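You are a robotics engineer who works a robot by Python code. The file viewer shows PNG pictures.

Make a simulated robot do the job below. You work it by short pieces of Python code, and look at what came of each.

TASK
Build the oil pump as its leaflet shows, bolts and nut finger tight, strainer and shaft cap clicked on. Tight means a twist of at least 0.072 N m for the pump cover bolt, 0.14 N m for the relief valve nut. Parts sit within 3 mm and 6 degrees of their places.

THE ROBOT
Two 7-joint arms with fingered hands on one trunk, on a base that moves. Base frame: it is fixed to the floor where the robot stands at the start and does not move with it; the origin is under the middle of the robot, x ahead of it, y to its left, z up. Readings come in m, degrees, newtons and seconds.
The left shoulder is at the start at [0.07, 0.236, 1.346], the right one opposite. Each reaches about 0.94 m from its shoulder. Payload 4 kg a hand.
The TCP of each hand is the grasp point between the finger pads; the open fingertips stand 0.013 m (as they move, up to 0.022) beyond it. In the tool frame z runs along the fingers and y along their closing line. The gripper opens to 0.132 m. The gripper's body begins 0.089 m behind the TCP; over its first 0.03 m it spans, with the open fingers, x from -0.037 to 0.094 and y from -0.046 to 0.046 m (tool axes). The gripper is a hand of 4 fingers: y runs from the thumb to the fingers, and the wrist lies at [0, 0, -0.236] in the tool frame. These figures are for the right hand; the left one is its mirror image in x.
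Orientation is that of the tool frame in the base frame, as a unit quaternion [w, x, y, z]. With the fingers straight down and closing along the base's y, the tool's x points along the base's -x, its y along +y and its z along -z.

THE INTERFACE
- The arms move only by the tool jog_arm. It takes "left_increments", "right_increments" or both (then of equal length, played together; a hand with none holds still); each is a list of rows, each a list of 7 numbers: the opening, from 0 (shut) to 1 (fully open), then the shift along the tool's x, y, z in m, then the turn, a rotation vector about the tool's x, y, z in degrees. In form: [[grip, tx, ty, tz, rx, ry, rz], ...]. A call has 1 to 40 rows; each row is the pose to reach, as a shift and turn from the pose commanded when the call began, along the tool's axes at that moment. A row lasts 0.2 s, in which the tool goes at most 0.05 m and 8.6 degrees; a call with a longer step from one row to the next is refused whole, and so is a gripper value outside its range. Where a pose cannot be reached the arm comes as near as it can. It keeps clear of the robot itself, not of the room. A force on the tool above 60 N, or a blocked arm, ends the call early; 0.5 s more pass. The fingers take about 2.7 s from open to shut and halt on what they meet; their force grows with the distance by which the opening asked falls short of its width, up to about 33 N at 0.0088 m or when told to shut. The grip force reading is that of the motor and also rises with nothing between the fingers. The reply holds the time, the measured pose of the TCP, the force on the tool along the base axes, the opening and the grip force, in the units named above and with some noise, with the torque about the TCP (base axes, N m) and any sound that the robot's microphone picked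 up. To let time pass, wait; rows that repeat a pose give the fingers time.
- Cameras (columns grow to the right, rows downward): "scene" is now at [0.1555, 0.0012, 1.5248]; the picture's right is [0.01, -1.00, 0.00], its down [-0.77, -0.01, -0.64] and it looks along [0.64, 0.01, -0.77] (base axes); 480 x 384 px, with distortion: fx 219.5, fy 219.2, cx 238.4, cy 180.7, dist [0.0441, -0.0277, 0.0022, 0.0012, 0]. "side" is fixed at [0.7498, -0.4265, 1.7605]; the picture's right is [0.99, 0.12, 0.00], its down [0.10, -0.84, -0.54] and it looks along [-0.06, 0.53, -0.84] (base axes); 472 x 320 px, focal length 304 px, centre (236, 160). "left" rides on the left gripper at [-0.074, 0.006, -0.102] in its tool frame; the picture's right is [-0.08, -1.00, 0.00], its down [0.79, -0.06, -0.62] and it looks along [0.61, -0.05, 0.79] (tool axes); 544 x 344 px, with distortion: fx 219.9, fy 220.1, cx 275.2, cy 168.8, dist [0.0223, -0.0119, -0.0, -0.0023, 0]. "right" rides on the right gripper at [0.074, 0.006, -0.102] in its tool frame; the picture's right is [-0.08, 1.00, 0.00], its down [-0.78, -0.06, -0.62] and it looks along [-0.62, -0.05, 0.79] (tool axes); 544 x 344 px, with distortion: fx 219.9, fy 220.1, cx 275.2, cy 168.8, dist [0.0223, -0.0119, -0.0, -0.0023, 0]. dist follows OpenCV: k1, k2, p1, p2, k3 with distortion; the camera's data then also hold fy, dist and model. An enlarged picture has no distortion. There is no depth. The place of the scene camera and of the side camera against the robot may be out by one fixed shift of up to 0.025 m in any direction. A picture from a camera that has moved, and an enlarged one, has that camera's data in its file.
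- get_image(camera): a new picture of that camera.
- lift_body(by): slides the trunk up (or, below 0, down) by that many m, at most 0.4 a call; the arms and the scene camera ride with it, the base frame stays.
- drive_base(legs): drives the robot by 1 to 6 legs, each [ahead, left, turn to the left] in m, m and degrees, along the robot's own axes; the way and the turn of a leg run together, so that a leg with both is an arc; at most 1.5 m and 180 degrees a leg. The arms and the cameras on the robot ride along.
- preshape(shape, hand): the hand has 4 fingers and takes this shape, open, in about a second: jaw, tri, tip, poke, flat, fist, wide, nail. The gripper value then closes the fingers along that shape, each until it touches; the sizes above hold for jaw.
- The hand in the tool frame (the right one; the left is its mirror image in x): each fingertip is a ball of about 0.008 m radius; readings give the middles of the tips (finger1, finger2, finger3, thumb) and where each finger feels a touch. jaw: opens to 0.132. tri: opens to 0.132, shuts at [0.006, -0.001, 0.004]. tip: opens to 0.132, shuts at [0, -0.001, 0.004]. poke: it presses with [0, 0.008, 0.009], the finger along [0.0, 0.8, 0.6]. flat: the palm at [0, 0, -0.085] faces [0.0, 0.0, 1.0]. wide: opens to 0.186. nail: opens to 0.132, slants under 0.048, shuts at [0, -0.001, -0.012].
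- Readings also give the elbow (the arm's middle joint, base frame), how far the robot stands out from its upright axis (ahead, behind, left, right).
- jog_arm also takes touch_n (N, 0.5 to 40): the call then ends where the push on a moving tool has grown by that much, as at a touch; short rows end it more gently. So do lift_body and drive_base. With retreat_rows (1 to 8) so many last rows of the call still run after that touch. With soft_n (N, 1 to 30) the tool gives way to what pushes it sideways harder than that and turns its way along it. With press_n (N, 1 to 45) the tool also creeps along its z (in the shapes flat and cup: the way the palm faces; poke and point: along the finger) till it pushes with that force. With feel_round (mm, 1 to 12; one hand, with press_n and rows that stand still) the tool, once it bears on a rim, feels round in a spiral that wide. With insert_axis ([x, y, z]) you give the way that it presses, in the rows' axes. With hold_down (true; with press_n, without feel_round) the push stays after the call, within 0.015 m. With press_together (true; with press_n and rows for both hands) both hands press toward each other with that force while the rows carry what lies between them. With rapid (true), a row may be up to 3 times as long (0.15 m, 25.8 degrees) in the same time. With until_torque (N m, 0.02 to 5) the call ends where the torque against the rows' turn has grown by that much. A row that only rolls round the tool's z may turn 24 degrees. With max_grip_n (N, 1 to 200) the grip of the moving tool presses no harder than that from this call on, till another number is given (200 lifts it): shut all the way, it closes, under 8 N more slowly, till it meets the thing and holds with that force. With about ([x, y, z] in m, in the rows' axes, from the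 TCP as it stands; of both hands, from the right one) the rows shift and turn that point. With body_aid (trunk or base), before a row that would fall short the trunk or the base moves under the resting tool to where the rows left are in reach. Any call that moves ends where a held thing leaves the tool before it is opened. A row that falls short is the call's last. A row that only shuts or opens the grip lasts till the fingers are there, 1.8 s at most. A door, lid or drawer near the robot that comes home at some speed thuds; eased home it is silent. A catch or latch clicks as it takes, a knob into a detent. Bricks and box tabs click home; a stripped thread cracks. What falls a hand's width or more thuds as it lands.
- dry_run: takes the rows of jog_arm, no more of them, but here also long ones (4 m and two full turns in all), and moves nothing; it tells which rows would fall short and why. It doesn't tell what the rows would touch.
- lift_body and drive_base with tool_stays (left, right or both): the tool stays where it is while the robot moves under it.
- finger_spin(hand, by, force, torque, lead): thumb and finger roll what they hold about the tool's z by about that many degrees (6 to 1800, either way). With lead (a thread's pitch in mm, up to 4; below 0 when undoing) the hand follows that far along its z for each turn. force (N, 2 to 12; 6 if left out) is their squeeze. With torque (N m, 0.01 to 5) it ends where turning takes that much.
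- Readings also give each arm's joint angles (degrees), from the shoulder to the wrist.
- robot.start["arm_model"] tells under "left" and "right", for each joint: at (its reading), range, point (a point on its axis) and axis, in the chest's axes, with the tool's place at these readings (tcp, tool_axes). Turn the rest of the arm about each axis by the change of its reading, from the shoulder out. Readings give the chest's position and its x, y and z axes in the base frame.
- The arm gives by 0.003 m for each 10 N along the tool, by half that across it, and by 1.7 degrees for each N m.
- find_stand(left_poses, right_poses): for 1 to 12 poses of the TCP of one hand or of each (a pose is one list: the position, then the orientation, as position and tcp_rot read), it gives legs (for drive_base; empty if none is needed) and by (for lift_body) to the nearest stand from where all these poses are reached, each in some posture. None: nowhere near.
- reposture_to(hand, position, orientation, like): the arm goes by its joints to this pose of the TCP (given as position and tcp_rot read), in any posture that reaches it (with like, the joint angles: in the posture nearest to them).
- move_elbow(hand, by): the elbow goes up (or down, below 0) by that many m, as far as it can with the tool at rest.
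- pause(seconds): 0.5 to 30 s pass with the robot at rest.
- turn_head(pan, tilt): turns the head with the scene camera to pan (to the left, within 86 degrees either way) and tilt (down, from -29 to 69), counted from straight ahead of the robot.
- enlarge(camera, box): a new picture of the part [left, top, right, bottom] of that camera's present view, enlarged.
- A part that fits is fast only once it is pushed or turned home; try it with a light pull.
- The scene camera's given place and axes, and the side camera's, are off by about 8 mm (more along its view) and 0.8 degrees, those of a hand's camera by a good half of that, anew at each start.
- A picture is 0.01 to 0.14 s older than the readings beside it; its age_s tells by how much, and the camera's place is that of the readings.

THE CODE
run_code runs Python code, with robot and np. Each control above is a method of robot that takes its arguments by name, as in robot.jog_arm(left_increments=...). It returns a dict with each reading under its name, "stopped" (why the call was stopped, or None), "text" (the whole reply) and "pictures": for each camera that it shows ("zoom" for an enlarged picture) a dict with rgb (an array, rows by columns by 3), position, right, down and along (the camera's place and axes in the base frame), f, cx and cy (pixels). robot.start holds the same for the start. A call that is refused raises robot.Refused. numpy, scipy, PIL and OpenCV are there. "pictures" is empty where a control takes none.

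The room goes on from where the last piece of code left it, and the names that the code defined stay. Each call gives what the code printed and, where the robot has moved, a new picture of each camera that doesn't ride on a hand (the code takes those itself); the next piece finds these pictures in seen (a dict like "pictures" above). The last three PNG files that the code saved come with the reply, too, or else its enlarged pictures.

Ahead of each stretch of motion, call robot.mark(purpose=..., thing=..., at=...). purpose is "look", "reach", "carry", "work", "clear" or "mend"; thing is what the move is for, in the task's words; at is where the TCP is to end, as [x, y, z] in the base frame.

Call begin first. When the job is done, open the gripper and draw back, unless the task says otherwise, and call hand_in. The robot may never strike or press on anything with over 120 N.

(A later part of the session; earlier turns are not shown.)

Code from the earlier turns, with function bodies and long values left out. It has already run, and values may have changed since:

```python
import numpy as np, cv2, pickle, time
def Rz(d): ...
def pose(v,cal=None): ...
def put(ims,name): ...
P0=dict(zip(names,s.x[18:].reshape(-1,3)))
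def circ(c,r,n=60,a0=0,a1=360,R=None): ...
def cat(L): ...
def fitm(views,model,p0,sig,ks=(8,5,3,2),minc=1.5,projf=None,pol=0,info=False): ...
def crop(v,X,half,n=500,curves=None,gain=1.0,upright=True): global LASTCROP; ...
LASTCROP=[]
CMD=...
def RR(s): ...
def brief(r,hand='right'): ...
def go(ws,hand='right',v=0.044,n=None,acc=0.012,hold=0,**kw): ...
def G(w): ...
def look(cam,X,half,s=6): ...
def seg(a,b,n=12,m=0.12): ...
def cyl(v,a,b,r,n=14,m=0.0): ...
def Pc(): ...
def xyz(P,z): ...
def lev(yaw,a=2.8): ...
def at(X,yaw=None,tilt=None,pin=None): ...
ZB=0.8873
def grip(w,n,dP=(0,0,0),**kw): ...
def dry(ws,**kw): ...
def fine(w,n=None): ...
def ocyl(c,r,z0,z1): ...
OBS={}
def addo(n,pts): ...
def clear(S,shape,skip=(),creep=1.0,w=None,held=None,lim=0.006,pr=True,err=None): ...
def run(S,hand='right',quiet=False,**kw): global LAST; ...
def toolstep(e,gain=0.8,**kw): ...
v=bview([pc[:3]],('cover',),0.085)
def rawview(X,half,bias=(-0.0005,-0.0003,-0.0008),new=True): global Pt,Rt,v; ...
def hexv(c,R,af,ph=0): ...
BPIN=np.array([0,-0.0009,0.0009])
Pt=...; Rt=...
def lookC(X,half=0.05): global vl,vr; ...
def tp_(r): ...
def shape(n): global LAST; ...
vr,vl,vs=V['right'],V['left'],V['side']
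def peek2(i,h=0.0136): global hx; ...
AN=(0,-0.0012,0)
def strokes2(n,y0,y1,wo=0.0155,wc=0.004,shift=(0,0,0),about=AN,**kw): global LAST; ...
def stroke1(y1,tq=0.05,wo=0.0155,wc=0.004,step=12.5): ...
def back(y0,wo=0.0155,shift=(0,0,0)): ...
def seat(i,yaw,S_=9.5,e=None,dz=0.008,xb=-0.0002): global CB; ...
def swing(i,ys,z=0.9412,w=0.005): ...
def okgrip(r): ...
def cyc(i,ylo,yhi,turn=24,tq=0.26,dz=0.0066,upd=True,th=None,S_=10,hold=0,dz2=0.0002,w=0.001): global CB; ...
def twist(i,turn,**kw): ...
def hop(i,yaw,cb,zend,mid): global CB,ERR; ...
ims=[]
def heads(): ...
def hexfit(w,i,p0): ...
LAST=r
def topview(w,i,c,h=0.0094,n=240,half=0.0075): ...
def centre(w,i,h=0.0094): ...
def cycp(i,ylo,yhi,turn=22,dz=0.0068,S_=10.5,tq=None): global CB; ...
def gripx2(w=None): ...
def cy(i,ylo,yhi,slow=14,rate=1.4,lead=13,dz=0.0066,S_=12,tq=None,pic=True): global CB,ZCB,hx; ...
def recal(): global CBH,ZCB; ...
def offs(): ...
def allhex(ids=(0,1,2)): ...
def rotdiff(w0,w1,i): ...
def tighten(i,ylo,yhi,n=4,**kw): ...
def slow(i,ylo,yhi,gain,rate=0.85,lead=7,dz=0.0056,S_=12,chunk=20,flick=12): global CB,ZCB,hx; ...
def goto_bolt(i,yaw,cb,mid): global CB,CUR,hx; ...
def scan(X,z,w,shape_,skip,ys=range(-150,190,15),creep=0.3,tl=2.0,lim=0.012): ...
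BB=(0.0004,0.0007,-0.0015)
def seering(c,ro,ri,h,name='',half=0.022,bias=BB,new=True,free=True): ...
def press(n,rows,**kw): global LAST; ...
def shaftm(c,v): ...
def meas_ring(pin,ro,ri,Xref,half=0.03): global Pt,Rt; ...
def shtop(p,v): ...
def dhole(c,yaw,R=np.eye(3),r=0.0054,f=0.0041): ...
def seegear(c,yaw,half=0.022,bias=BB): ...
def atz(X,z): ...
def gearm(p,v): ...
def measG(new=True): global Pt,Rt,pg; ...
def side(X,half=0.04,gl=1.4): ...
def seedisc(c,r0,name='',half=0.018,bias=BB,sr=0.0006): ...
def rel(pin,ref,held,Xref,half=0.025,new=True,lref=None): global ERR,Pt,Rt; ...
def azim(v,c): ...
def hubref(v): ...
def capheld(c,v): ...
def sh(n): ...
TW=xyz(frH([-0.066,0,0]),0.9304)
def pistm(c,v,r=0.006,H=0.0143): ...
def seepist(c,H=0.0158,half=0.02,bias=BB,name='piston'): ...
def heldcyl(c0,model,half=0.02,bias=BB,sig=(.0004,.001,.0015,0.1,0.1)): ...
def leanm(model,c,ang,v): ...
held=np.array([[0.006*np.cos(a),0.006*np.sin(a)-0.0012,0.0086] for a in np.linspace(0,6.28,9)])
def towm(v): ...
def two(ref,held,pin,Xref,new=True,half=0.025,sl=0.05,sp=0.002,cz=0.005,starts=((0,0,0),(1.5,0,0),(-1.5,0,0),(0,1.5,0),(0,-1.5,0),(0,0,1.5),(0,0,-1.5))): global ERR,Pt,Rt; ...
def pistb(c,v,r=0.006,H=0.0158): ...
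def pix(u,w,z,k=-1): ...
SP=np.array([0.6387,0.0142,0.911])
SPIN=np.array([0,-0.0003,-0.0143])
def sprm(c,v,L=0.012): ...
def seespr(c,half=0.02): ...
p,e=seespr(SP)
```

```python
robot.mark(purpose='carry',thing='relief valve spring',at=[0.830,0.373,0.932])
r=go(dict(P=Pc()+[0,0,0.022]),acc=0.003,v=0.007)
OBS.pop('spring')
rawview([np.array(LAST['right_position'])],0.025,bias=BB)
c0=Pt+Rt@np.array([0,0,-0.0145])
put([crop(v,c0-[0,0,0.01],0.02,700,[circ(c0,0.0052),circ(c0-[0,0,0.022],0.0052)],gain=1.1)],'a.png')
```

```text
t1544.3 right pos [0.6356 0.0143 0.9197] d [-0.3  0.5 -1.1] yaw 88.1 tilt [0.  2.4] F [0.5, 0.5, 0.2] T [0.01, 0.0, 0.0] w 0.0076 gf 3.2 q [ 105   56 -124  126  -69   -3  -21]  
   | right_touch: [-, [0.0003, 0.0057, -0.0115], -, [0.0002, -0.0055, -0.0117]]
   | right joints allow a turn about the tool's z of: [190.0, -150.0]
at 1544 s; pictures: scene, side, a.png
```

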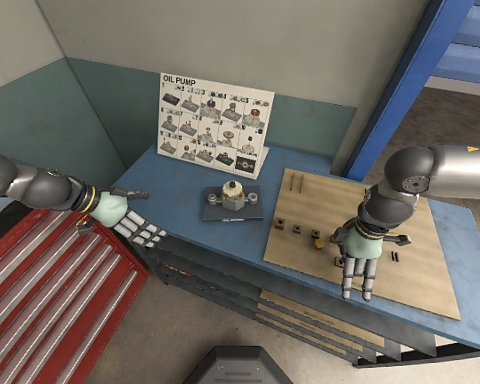

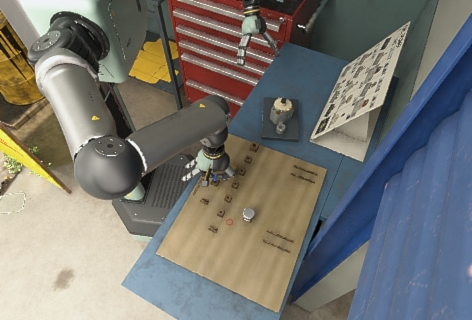

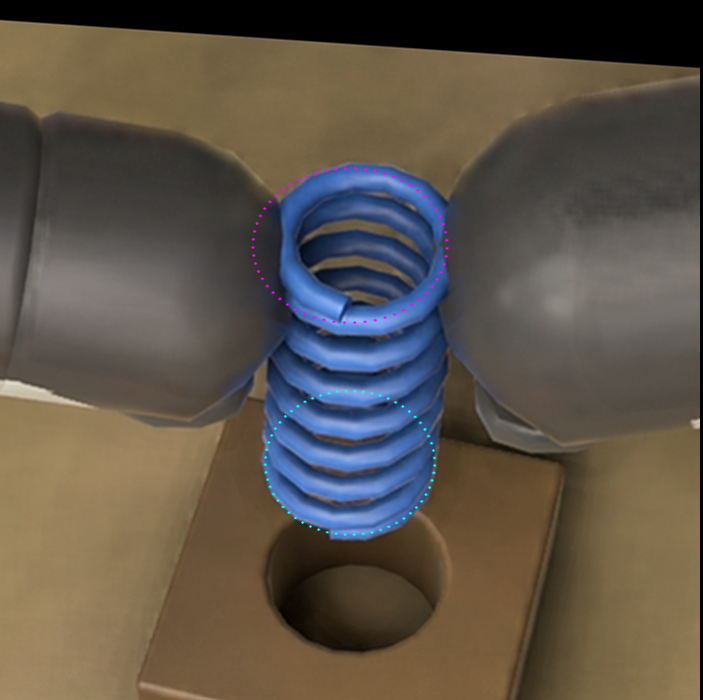

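```python
SB=np.array([0.0,-0.0008,0.0085]); ERR=np.array([0.001,0.0005,-0.0012])
tl=lev(88,0.4); Pe=at(TW+[0,0,0.005],88,tl,SB)
ws=[dict(P=[0.68,0.11,0.99],b=0.06),dict(P=[0.78,0.33,1.015],b=0.04),dict(P=xyz(Pe,0.995)+[-0.004,0.003,0],yaw=88,tilt=tl,b=0.025),dict(P=Pe)]
S=dry(ws,v=0.04,acc=0.008)
o=clear(S,'nail',skip=('gask2','midplate'),creep=1.0,lim=0.015,held=held)
def sprb(c,v,L=0.022):
    a=azim(v,c); U=lambda h:c+[0,0,h]
    if v['cam']=='right': return cat([cyl(v,U(0.001),U(0.011),0.005,12),circ(U(0.0007),0.0052,14,a-60,a+60),circ(U(L),0.0052,10,a+140,a+220)])
    return cat([cyl(v,U(0.001),U(0.011),0.005,16),circ(c,0.0045,12,a-60,a+60)])
if min([d for (k,n),(d,i) in o.items() if k not in('tower','blk_spring')]+[1])>0.006:
    r=run(S); c,ln=two(towm,sprb,SB,TW,sl=0.04)
```

```text
17 every row is in reach
clearance: tower/held 4.8 @17.0, blk_spring/held 14.2 @0.2 | rows 17
t1548.6 right pos [0.8306 0.3714 0.9459] d [ 2.4 -1.4  0.8] yaw 88.1 tilt [0.2 0.2] F [0.5, -0.2, -0.3] T [-0.01, 0.01, -0.01] w 0.0076 gf 2.8 q [ 100  -12 -122   58  -65   26  -14]  
   | right_touch: [-, [0.0001, 0.0048, -0.0113], -, [-0.0001, -0.0057, -0.0111]]
   | right joints allow a turn about the tool's z of: [200.0, -180.0]
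ref [(array([ 0.5, -1.2,  0.4]), [(0.77, 0.19)]), (array([ 1. , -0.7,  0.1]), [(0.65, 0.17)])] fit [(0.58, 0.26), (0.39, 0.55)] | held - ref [1.51 1.47 5.57] lean [2.6 0.8] in tool [-1.3 -0.8  8. ]
at 1549 s; pictures: scene, side, a.png
```

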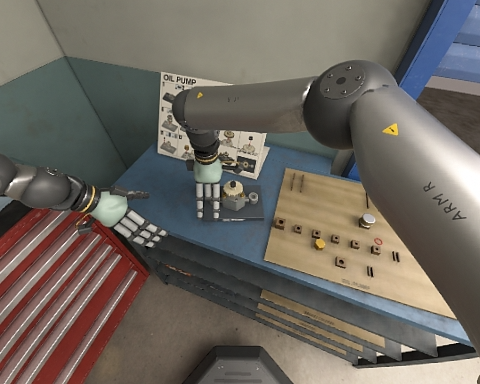

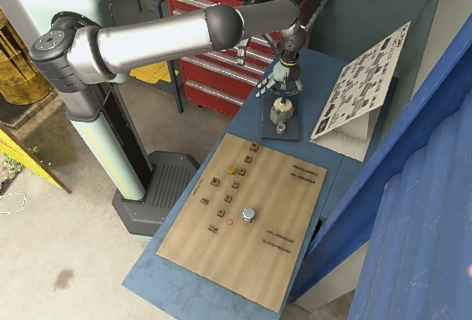

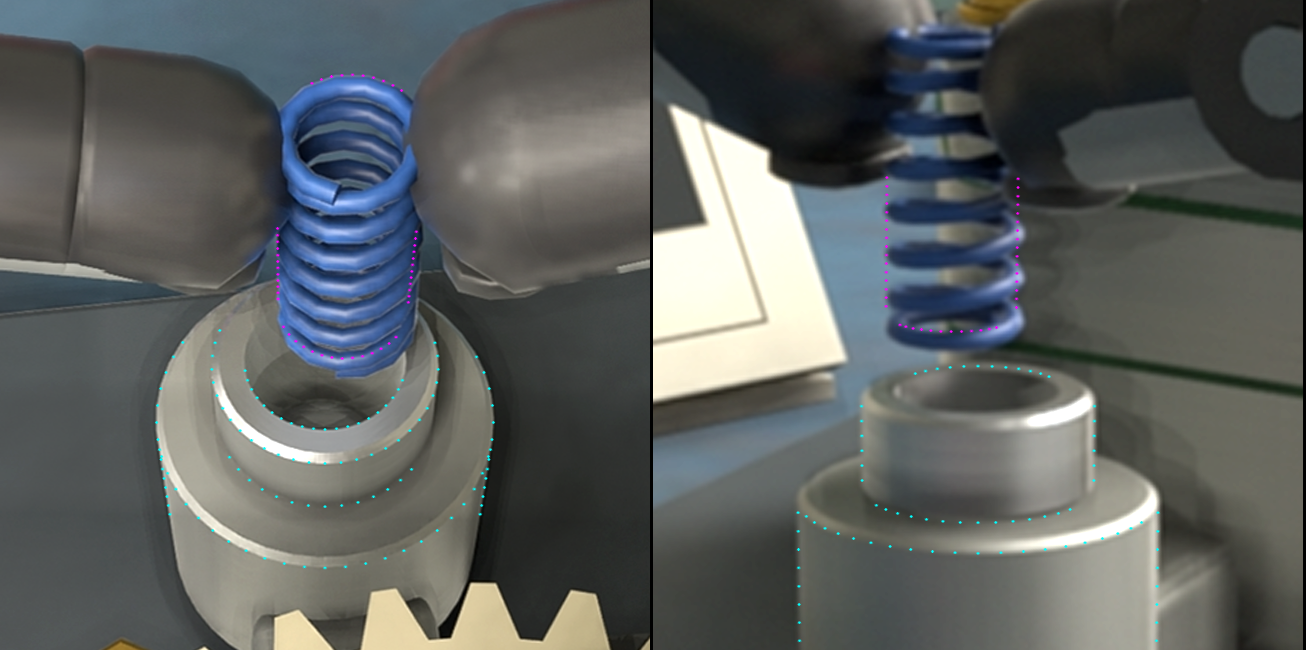

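```python
r=fine(dict(P=Pc()+np.array([-0.0014,-0.0003,-0.003])))
def sprb(c,v,L=0.023):
    a=azim(v,c); U=lambda h:c+[0,0,h]
    if v['cam']=='right': return cat([cyl(v,U(0.001),U(0.011),0.0052,12),circ(U(0.0007),0.0052,14,a-60,a+60),circ(U(L),0.0052,10,a+140,a+220)])
    return cat([cyl(v,U(0.001),U(0.011),0.0052,16),circ(c,0.0045,12,a-60,a+60)])
SB=np.array([0,-0.0008,0.0092])
c,ln=two(towm,sprb,SB,TW,sl=0.02,sp=0.001)
```

```text
ref [(array([0.5, 0.9, 0.2]), [(0.75, 0.31)]), (array([0.5, 0.1, 0.4]), [(0.69, 0.1)])] fit [(0.56, 0.35), (0.57, 0.19)] | held - ref [-0.02  0.1   0.91] lean [ 0.4 -0.1] in tool [-0.2 -1.1  9.3]
at 1550 s; pictures: scene, side, a.png
```

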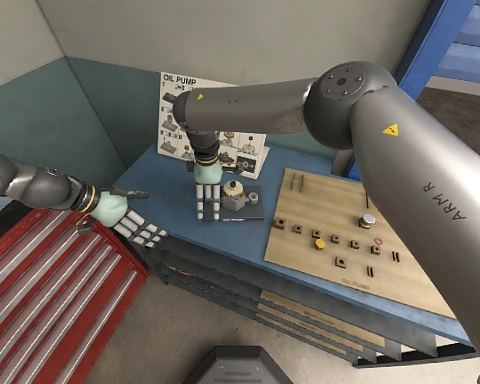

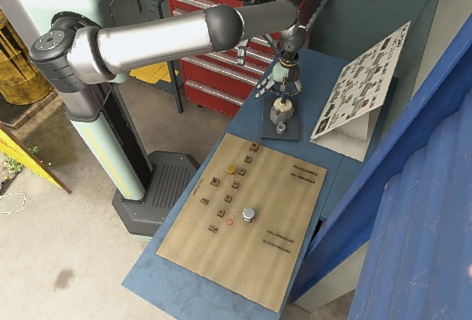

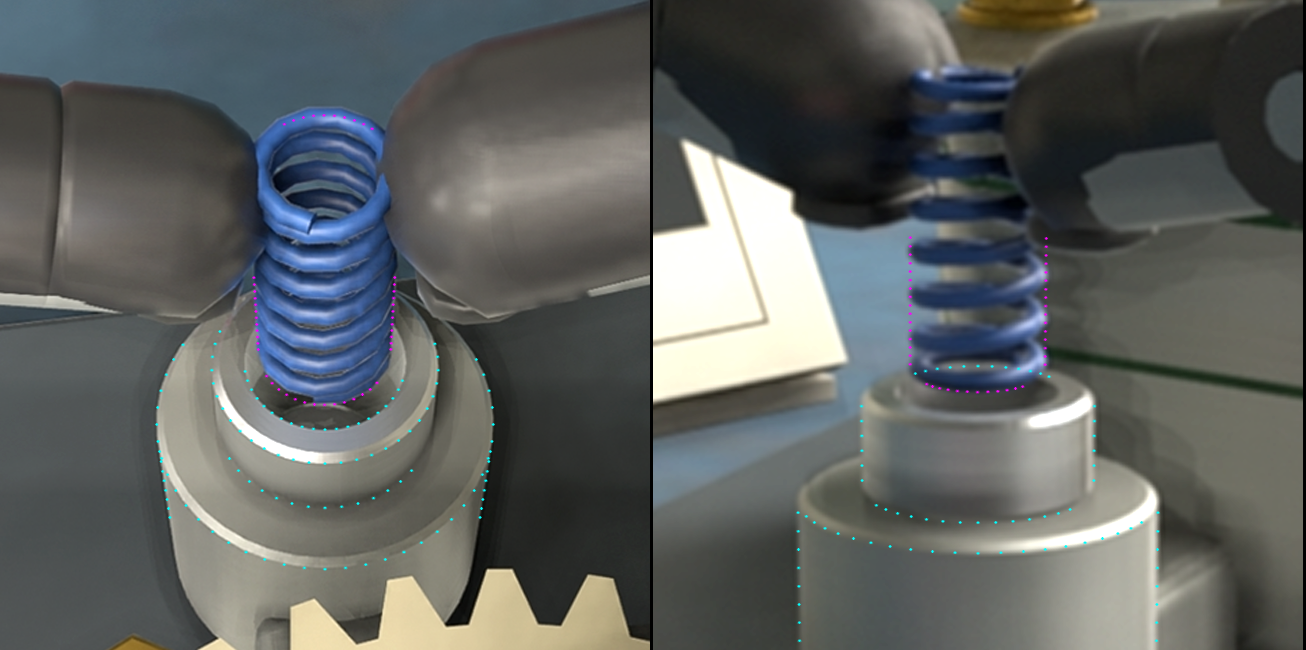

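```python
s=CMD['right']; S=[dict(s,P=s['P']+np.array([0,0,-d])) for d in np.arange(1,8)*0.0015]
r=run(S,touch_n=3)
lookC(TW,0.04)
put([crop(vr,TW+[0,0,0.003],0.025,650,gain=1.1),crop(vl,TW+[0,0,0.005],0.025,650,gain=1.5)],'a.png')
```

```text
t1551.6 right pos [0.8291 0.373  0.9319] d [2.3 0.5 0.3] yaw 88.1 tilt [0.2 0.2] F [-0.2, -0.1, 0.3] T [-0.03, -0.02, 0.0] w 0.0063 gf 1.6 q [  99  -13 -122   58  -64   26  -14]  
   | right_touch: [-, [0.0002, 0.0043, -0.0051], -, [0.0014, -0.0059, -0.0049]]
   | right joints allow a turn about the tool's z of: [200.0, -180.0]
at 1552 s; pictures: scene, side, a.png
```

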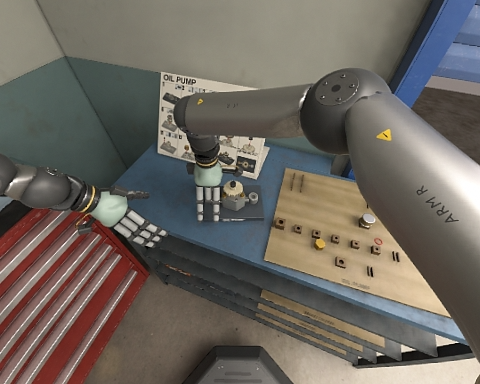

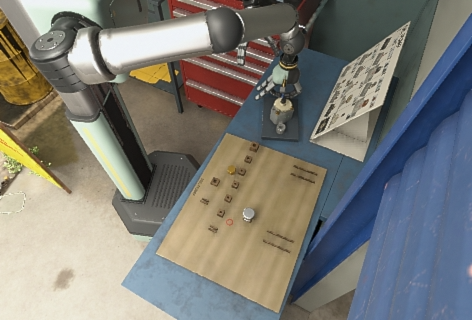

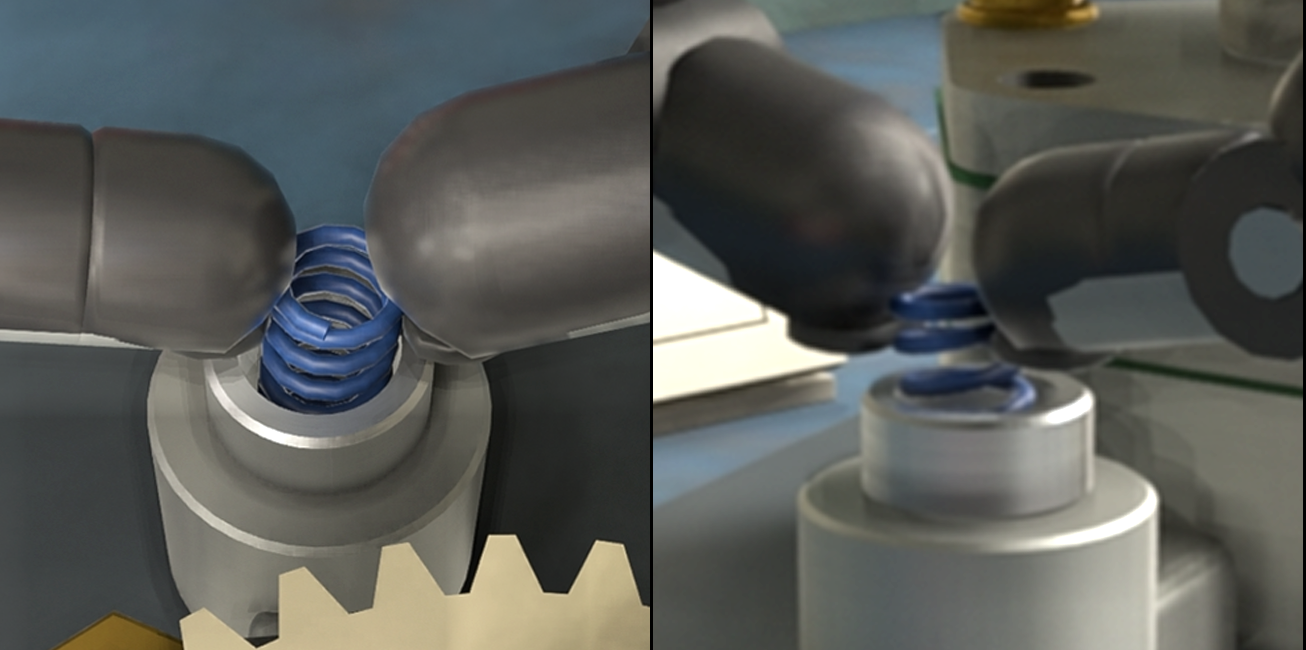

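```python
robot.mark(purpose='clear',thing='relief valve spring',at=[0.829,0.373,0.96])
s=CMD['right']
r=run([dict(s,g=G(0.02)),dict(s,g=G(0.022),P=s['P']+[0,0,0.004]),dict(s,g=G(0.025),P=s['P']+[0,0,0.016]),dict(s,g=G(0.028),P=s['P']+[0,0,0.03])])
lookC(TW,0.04)
put([crop(vr,TW+[0,0,0.003],0.025,650,gain=1.1),crop(vl,TW+[0,0,0.005],0.025,650,gain=1.5)],'a.png')
for n in ['strokes2','strokes','stroke1','back','hexyaw']: sh(n)
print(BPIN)
```

```text
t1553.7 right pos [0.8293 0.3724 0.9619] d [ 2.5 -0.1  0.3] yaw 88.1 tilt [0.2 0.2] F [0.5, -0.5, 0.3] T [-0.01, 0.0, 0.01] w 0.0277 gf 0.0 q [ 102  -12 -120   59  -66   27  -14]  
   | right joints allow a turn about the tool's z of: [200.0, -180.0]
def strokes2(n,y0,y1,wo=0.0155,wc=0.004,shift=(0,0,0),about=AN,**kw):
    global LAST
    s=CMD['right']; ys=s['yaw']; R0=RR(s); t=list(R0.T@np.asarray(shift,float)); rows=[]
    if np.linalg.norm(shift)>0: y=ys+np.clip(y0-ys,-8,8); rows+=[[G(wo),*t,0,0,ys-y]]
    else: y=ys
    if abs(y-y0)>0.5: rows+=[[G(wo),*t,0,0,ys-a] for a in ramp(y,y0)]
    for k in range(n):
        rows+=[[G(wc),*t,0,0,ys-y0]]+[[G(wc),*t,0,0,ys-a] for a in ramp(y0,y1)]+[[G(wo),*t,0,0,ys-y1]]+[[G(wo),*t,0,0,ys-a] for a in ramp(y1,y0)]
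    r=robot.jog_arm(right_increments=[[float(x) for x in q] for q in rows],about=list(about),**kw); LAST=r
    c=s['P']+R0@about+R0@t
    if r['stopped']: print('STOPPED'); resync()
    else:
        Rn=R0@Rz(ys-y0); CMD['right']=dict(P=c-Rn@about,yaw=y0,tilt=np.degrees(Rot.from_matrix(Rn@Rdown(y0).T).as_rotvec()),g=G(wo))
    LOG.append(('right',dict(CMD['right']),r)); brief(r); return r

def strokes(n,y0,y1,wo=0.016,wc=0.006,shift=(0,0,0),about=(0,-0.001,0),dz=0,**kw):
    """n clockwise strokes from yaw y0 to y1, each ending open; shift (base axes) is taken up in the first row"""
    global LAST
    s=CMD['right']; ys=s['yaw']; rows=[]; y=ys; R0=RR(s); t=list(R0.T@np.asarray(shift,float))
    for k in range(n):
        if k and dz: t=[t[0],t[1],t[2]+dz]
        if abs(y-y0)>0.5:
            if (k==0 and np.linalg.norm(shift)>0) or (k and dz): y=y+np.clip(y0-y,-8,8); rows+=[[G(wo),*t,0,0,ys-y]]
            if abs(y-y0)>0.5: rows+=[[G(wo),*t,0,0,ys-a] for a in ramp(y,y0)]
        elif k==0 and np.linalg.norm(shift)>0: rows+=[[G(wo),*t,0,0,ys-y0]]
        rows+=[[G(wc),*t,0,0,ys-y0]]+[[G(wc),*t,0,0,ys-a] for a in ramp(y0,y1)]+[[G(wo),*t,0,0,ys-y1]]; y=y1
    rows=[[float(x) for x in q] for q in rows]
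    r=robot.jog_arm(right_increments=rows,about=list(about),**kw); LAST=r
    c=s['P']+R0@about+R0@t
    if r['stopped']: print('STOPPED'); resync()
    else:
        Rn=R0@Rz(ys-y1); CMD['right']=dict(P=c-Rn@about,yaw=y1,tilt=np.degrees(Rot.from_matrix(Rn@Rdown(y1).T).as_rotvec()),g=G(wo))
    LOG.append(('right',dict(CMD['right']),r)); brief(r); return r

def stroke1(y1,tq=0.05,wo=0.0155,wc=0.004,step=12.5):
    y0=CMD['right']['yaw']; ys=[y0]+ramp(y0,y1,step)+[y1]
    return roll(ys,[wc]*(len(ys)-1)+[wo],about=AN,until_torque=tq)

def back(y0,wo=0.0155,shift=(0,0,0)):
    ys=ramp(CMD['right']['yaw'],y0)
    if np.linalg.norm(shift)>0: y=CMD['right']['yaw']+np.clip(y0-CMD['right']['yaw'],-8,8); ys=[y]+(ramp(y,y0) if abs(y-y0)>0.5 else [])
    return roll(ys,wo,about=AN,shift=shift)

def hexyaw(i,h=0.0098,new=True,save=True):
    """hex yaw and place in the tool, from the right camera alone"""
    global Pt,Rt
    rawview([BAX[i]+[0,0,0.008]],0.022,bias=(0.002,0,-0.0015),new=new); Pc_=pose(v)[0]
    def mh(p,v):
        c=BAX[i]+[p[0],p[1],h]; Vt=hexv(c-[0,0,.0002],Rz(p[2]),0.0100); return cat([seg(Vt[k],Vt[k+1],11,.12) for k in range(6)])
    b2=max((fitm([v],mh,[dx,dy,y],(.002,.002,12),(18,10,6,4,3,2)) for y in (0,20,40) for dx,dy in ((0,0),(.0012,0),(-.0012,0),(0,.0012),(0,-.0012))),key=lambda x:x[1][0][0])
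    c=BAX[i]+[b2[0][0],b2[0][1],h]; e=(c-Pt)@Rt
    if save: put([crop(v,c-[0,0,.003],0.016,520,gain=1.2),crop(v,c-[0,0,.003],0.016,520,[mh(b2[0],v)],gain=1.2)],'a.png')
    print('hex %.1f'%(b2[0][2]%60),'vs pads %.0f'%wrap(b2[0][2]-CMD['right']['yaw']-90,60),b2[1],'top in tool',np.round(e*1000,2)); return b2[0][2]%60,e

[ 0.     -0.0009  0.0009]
at 1554 s; pictures: scene, side, a.png
```

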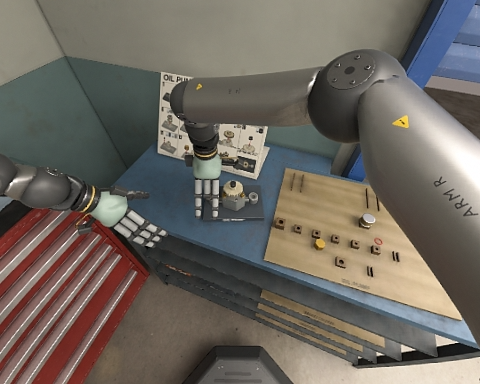

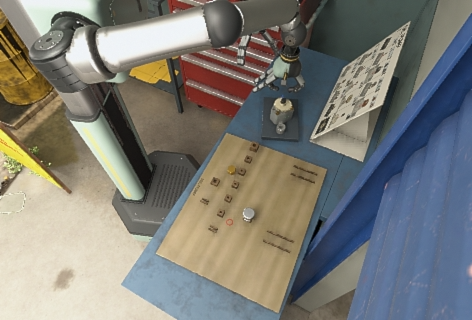

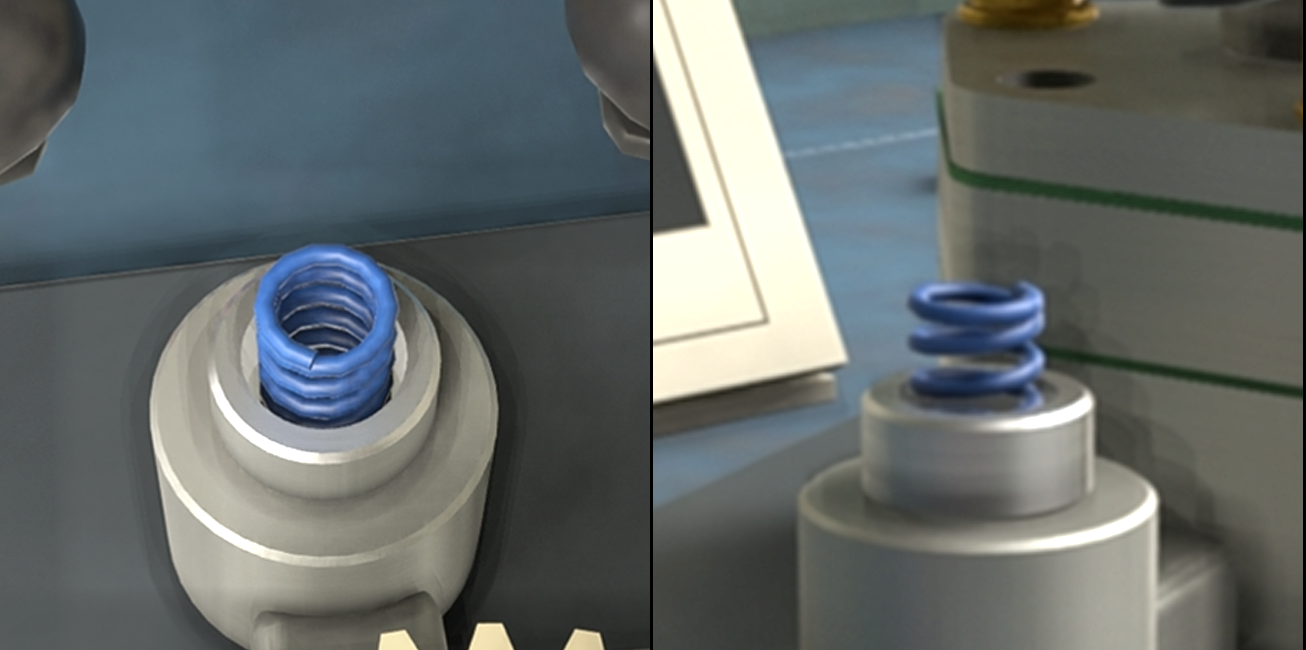

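```python
addo('sprP',ocyl(TW,0.0052,0.93,0.9385))
NU=xyz(P0['nut'],0.909)
v1=look('side',[NU],0.04); v2=look('scene',[NU],0.04)
def nutm(p,v,H=None):
    c=np.array(p[:3]); af=p[4]; Vt=hexv(c-[0,0,.0003],Rz(p[3]),af); P=pose(v)[0]; L=[seg(Vt[k],Vt[k+1],9,.12) for k in range(6)]
    return cat(L)
put([crop(v1,NU-[0,0,.008],0.03,600,gain=1.2),crop(v2,NU-[0,0,.008],0.03,600,gain=1.2)],'a.png')
for shp,z in (('tip',0.943),('tip',0.947),('nail',0.928)):
    print(shp,z); scan(TW,z,0.034,shp,('tower','sprP','gask2','midplate'),creep=1.0,tl=0.5,ys=range(-140,180,10),lim=0.012)
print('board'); scan(NU,0.906,0.034,'tip',('nut','gask2','midplate'),creep=1.0,tl=2.8,ys=range(-150,190,15))
sh('ramp'); sh('resync'); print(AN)
```

```text
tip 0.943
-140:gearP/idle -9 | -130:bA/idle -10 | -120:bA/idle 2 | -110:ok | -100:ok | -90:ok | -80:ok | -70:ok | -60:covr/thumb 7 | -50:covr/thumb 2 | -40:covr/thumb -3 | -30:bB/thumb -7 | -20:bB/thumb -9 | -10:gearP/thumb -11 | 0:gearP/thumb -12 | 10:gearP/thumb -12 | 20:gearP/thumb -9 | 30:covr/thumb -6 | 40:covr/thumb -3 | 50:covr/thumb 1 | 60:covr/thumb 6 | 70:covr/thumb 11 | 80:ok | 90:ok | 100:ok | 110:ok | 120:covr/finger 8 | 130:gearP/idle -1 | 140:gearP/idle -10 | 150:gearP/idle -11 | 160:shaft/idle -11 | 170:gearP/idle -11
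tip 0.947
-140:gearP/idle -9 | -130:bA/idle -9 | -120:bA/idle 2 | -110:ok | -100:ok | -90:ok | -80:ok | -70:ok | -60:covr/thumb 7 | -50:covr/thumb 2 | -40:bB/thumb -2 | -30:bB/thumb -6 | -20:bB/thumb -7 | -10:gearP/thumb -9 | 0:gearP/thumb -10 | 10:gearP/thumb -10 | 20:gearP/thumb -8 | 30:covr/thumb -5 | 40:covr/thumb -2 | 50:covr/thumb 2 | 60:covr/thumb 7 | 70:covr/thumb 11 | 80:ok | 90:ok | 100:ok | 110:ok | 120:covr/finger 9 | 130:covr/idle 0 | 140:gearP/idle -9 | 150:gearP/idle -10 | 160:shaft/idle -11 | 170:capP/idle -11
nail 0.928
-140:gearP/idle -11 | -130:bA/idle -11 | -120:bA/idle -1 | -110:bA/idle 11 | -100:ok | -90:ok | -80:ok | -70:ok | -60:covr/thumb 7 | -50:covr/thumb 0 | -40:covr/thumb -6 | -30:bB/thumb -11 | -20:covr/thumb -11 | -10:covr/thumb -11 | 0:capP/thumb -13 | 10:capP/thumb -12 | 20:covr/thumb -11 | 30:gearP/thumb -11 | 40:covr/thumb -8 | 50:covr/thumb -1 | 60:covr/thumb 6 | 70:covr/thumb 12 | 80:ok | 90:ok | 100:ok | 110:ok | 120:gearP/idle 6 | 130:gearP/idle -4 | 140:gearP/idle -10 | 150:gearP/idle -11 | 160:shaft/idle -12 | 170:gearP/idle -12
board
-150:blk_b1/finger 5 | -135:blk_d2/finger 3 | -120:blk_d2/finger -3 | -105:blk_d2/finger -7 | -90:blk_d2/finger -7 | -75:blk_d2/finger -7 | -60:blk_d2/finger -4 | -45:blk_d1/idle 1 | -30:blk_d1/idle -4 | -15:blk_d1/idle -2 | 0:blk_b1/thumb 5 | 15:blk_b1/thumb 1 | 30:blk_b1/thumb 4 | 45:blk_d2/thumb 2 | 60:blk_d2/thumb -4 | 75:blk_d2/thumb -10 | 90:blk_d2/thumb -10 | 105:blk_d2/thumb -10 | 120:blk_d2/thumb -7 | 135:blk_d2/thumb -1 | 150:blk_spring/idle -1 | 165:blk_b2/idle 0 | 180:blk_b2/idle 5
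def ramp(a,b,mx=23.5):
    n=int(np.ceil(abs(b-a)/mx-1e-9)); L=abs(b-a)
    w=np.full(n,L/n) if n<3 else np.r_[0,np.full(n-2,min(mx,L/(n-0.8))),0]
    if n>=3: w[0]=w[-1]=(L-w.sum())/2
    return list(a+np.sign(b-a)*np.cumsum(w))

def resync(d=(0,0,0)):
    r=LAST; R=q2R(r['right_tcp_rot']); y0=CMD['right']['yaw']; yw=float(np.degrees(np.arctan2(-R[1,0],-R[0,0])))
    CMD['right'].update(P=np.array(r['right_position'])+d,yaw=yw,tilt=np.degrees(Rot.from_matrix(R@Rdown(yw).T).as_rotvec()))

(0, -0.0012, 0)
at 1554 s; pictures: a.png
```

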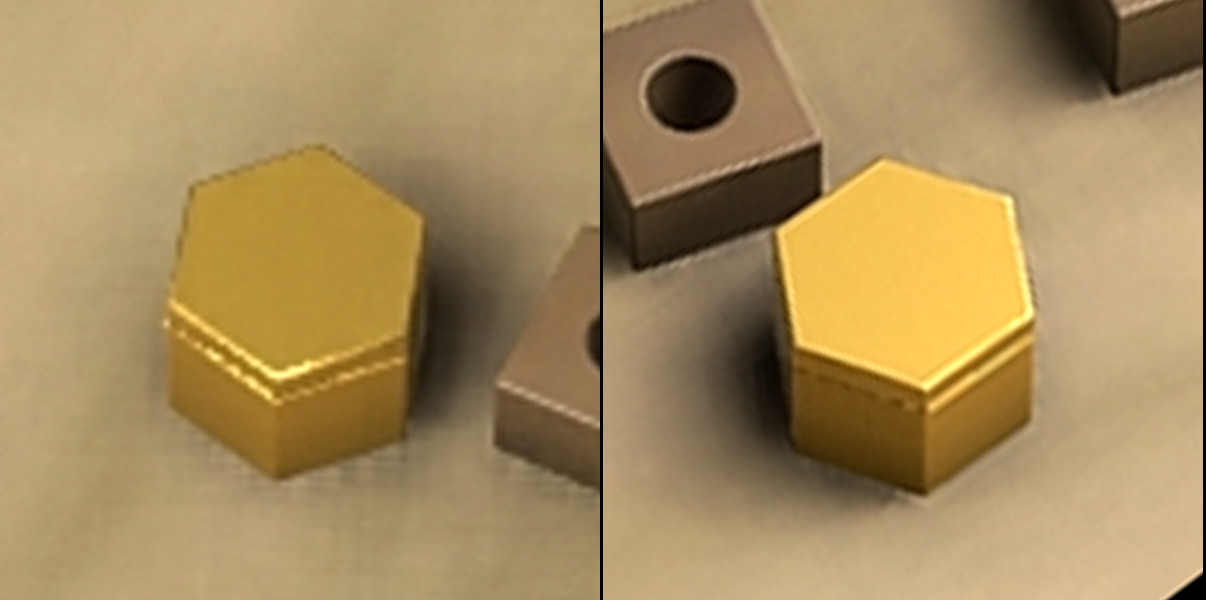

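```python
def nutm(p,v):
    c=np.array(p[:3]); af=p[4]; H=p[5]; Vt=hexv(c-[0,0,.0003],Rz(p[3]),af); P=pose(v)[0]; L=[seg(Vt[k],Vt[k+1],9,.12) for k in range(6)]
    Vb=Vt-[0,0,H-0.0006]
    for k in range(6):
        m=(Vb[k]+Vb[k+1])/2; n=m-xyz(c,m[2]); d=P-m; d[2]=0
        if np.cos(np.radians(60*k+60+NY0-azim(v,c)))>0.35: L.append(seg(Vb[k],Vb[k+1],9,.12))
    return cat(L)
res=[]
for w in (v1,v2):
    best=None
    for NY0 in (0,15,30,45):
        for d in ((0,0),(.002,0),(-.002,0),(0,.002),(0,-.002)):
            q=fitm([w],nutm,[NU[0]+d[0],NU[1]+d[1],0.909,NY0,0.024,0.0217],(.003,.003,0,10,.001,.002),(12,8,5,3,2))
            if best is None or q[1][0][0]>best[0][1][0][0]: best=(q,NY0)
    print(best); res.append(best)
ims=[]
for w,(q,NY0) in zip((v1,v2),res): ims.append(crop(w,NU-[0,0,.008],0.03,600,[nutm(q[0],w)],gain=1.2))
put(ims,'a.png')
for z in (0.896,0.899): scan(NU,z,0.033,'nail',('nut','gask2','midplate'),creep=0.8,tl=2.5,ys=range(-150,190,10))
for z in (0.910,): scan(NU,z,0.033,'tip',('nut','gask2','midplate'),creep=1,tl=2.5,ys=range(-150,190,10))
```

```text
((array([ 0.6849,  0.0608,  0.909 , -0.1542,  0.0241,  0.0212]), [(0.99, 0.17)]), 0)
Traceback (most recent call last):
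  File "code548", line 13, in <module>
    q=fitm([w],nutm,[NU[0]+d[0],NU[1]+d[1],0.909,NY0,0.024,0.0217],(.003,.003,0,10,.001,.002),(12,8,5,3,2))
ValueError: operands could not be broadcast together with shapes (72,2) (81,2)
at 1554 s; pictures: none, as the robot has not moved
```

```python
NU=np.array([0.6849,0.0608,0.9087])
for z in (0.896,0.899): scan(NU,z,0.032,'nail',('nut','gask2','midplate'),creep=0.8,tl=2.5,ys=(-150,-90,-30,30,90,150))
for z in (0.907,0.910,0.912): scan(NU,z,0.032,'tip',('nut','gask2','midplate'),creep=1,tl=2.5,ys=(-150,-90,-30,30,90,150))
D=OBS['blk_d2'].data; print(D.min(0),D.max(0),OBS['blk_d2'].query(xyz(NU,0.9)))
```

```text
-150:blk_b1/finger 3 | -90:blk_d2/finger -1 | -30:blk_d1/idle -6 | 30:blk_b1/thumb -0 | 90:blk_d2/thumb -3 | 150:blk_spring/idle -2
-150:blk_b2/idle 3 | -90:blk_d2/finger 2 | -30:blk_d1/idle -6 | 30:blk_b1/thumb 3 | 90:blk_d2/thumb -0 | 150:blk_spring/idle -1
-150:blk_b1/finger 6 | -90:blk_d2/finger -6 | -30:blk_d1/idle -3 | 30:blk_b1/thumb 5 | 90:blk_d2/thumb -9 | 150:blk_spring/idle -0
-150:blk_b1/finger 7 | -90:blk_d2/finger -3 | -30:blk_d1/idle -0 | 30:blk_b1/thumb 6 | 90:blk_d2/thumb -6 | 150:blk_spring/idle 3
-150:blk_b1/finger 9 | -90:blk_d2/finger -1 | -30:blk_d1/idle 2 | 30:blk_b1/thumb 7 | 90:blk_d2/thumb -4 | 150:blk_spring/idle 5
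[0.706  0.0487 0.8873] [0.732  0.0747 0.9003] (0.021897489325784773, 667)
at 1554 s; pictures: none, as the robot has not moved
```

```python
o=clear([dict(CMD['right'],g=1.0)],'tip',skip=('gask2','midplate'),creep=0.5,lim=0.03)
NPIN=np.array([0,-0.0009,-0.0025])
if min([d for (k,n),(d,i) in o.items() if k not in('sprP','tower')]+[1])>0.008 and min([d for (k,n),(d,i) in o.items()]+[1])>0.003:
    robot.mark(purpose='reach',thing='relief valve nut',at=[0.685,0.061,0.906])
    shape('tip'); ERR=np.array([0.0015,0.0005,-0.002])
    Pe=at(NU+[0,0,0.021],30,lev(30,2.3),NPIN)
    ws=[dict(P=xyz(Pc(),1.025)+[-0.02,0,0],b=0.04,g=G(0.10)),dict(P=[0.72,0.18,1.02],yaw=60,b=0.08,g=G(0.05)),dict(P=xyz(Pe,0.965),yaw=32,b=0.03,tilt=lev(30,2.3),g=G(0.036)),dict(P=Pe,yaw=30,g=G(0.034))]
    S=dry(ws); o=clear(S,'tip',skip=('gask2','midplate'),creep=0.5,lim=0.015)
    if min([d for (k,n),(d,i) in o.items() if k not in('nut',)]+[1])>0.006:
        r=run(S); rawview([NU],0.03,bias=BB); NY0=0
        q=max((fitm([v],nutm,[NU[0]+d[0],NU[1]+d[1],0.9087,0,0.024,0.0214],(.003,.003,0,5,.0005,.001),(24,14,8,5,3,2)) for d in ((0,0),(.002,0),(-.002,0),(0,.002),(0,-.002))),key=lambda x:x[1][0][0]); print(q,(q[0][:3]-Pt)@Rt*1000)
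        put([crop(v,NU-[0,0,.008],0.028,600,gain=1.1),crop(v,NU-[0,0,.008],0.028,600,[nutm(q[0],v)],gain=1.1)],'a.png')
```

```text
clearance: sprP/thumb 24.7 @0.2, covr/thumb 24.8 @0.2, sprP/finger 26.2 @0.2, tower/thumb 26.5 @0.2, tower/finger 27.8 @0.2, dowels/thumb 29.4 @0.2, covr/finger 29.4 @0.2 | rows 1
14 every row is in reach
clearance: nut/thumb 6.6 @14.0, nut/finger 9.6 @14.0 | rows 14
t1558.4 right pos [0.6841 0.0616 0.9298] d [1.2 0.4 0.6] yaw 29.8 tilt [1.9 0.8] F [0.3, -0.2, -0.3] T [-0.01, 0.0, 0.02] w 0.0343 gf 0.1 q [ 105   47 -122  119  -66    0   40]  
   | right joints allow a turn about the tool's z of: [130.0, -210.0]
(array([ 0.6847,  0.0625,  0.9087, -0.7713,  0.0241,  0.0214]), [(0.76, 0.12)]) [-0.2108 -0.6293 19.591 ]
at 1558 s; pictures: scene, side, a.png
```

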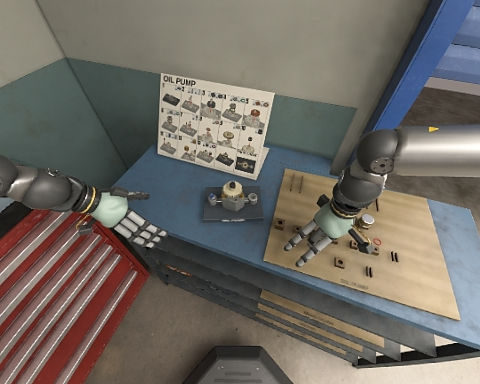

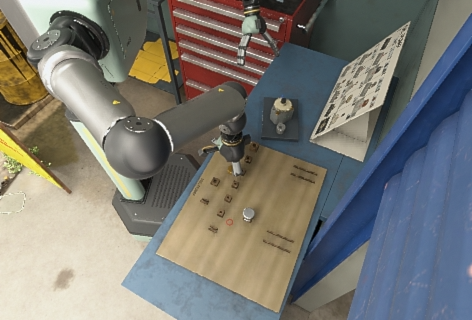

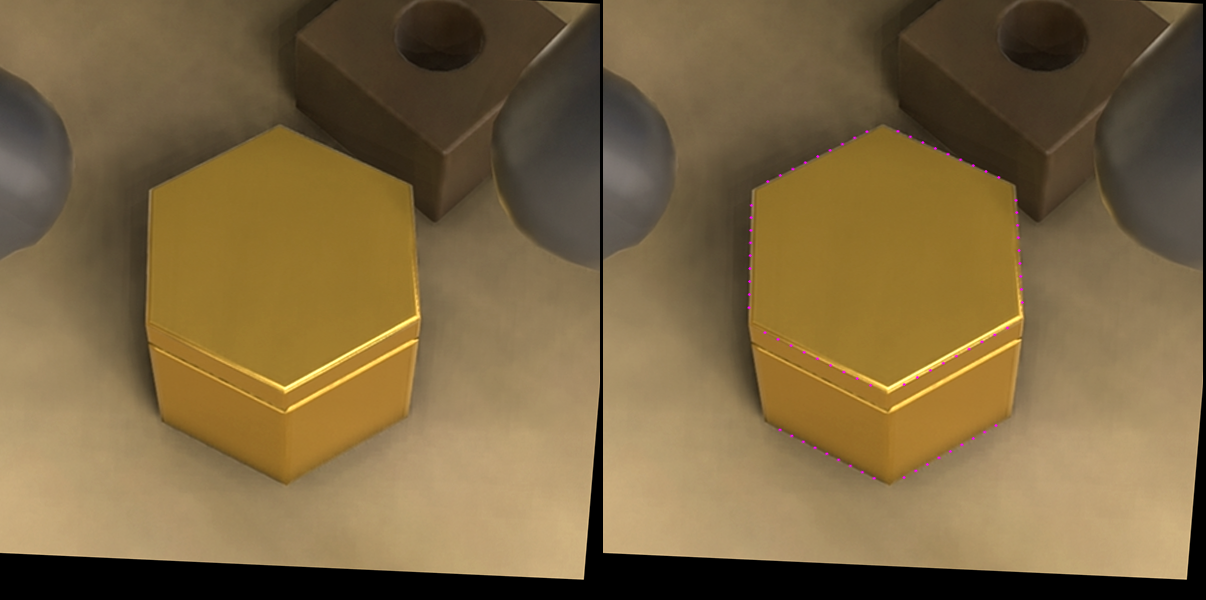

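```python
def seenut(c,y0,half=0.028,bias=BB,H=0.0214,new=True):
    global NY0
    rawview([c],0.03,bias=bias,new=new); NY0=y0
    q=max((fitm([v],nutm,[c[0]+d[0],c[1]+d[1],c[2],y0,0.0241,H],(.003,.003,0,5,.0002,.0003),(24,14,8,5,3,2)) for d in ((0,0),(.002,0),(-.002,0),(0,.002),(0,-.002))),key=lambda x:x[1][0][0]); e=(q[0][:3]-Pt)@Rt; print(q,'in tool',e*1000)
    put([crop(v,c-[0,0,.008],half,560,gain=1.1),crop(v,c-[0,0,.008],half,560,[nutm(q[0],v)],gain=1.1)],'a.png'); return q[0],e
e=(q[0][:3]-Pt)@Rt; d=RR(CMD['right'])@(e-NPIN)
r=go(dict(P=Pc()+d,g=G(0.031),yaw=29.5),acc=0.004,v=0.01)
p,e=seenut(q[0][:3],0)
```

```text
t1559.9 right pos [0.685  0.0622 0.9072] d [ 2.5 -0.1  0. ] yaw 29.4 tilt [1.8 1.1] F [0.0, 0.1, 0.6] T [-0.05, 0.0, 0.01] w 0.0307 gf 0.0 q [ 102   46 -122  118  -64   -2   39]  
   | right joints allow a turn about the tool's z of: [130.0, -210.0]
(array([ 0.6848,  0.0611,  0.9087, -0.6427,  0.024 ,  0.0213]), [(0.82, 0.12)]) in tool [ 1.3559 -1.1559 -3.0492]
at 1560 s; pictures: scene, side, a.png
```

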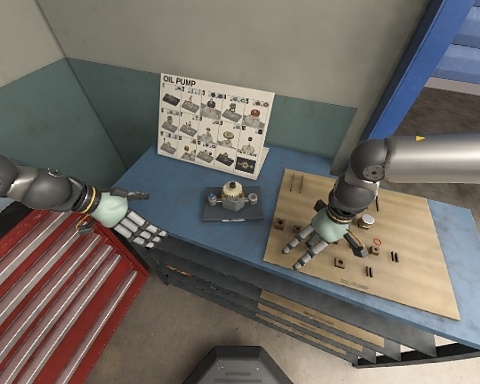

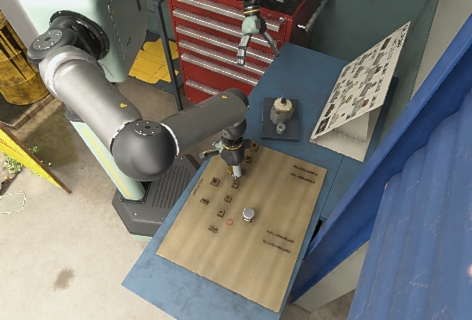

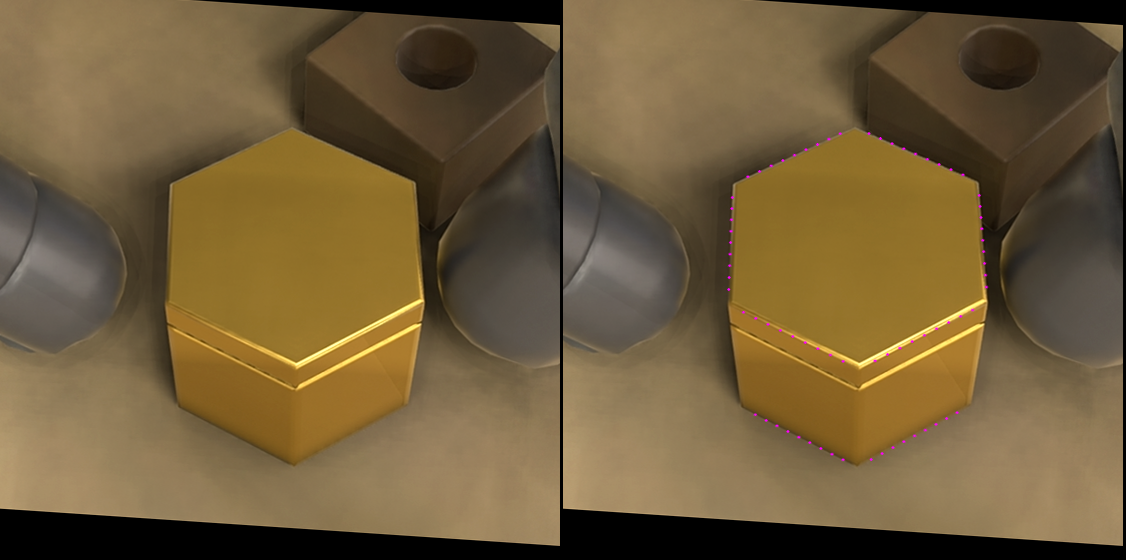

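```python
r=grip(0.018,8,dP=RR(CMD['right'])@np.array([0.0011,-0.0002,0]))
p,e=seenut(p[:3],0)
if 0.021<r['right_grip_width']<0.025 and abs(e[0])<0.0012:
    robot.mark(purpose='carry',thing='relief valve nut',at=[0.830,0.373,0.947])
    r=go(dict(P=Pc()+[0,0,0.022]),acc=0.004,v=0.01); OBS.pop('nut')
    rawview([np.array(LAST['right_position'])],0.03,bias=BB); c0=Pt+Rt@e
    q=fitm([v],lambda p,v:leanm(lambda c,v:nutm([*c,p[5],0.0241,0.0213],v),np.array(p[:3]),p[3:5],v),[*c0,0,0,0],(.001,.001,.001,0.05,0.05,3),(14,8,5,3,2)); p=q[0]; print(q,np.degrees(p[3:5]),(p[:3]-Pt)@Rt*1000)
    put([crop(v,c0-[0,0,.008],0.028,560,gain=1.1),crop(v,c0-[0,0,.008],0.028,560,[leanm(lambda c,v:nutm([*c,p[5],0.0241,0.0213],v),np.array(p[:3]),p[3:5],v)],gain=1.1)],'a.png')
```

```text
t1561.2 right pos [0.6844 0.0622 0.9068] d [ 2.8  0.6 -0.4] yaw 29.4 tilt [1.8 1.1] F [-1.1, -1.0, 0.0] T [0.01, 0.03, 0.01] w 0.0216 gf 7.7 q [ 102   46 -122  118  -64   -2   39]  
   | right_touch: [-, [0.0006, 0.0114, 0.0046], -, [-0.0002, -0.0121, 0.0032]]
   | right joints allow a turn about the tool's z of: [130.0, -210.0]
[[ 23.6  91.7  -3.9]
 [ -0.4  17.4   5. ]
 [-22.7  92.3  -3.3]
 [  0.3 -19.6   2.9]]
(array([ 0.6853,  0.0627,  0.9087, -0.9752,  0.024 ,  0.0215]), [(0.69, 0.17)]) in tool [-0.3098 -0.2575 -3.4124]
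t1562.6 right pos [0.685  0.0608 0.9283] d [ 3.4 -0.8 -0.9] yaw 29.4 tilt [1.8 1.1] F [-0.5, 0.2, -1.0] T [-0.01, -0.01, 0.02] w 0.0214 gf 7.7 q [ 104   47 -121  119  -66    0   40]  
   | right_touch: [-, [0.0001, 0.0126, 0.0054], -, [0.0003, -0.0118, 0.0023]]
   | right joints allow a turn about the tool's z of: [130.0, -210.0]
(array([ 0.6864,  0.0618,  0.9297, -0.0287,  0.0166, -0.6694]), [(0.71, 0.29)]) [-1.6417  0.949 ] [-1.0224 -0.1356 -2.8595]
at 1563 s; pictures: scene, side, a.png
```

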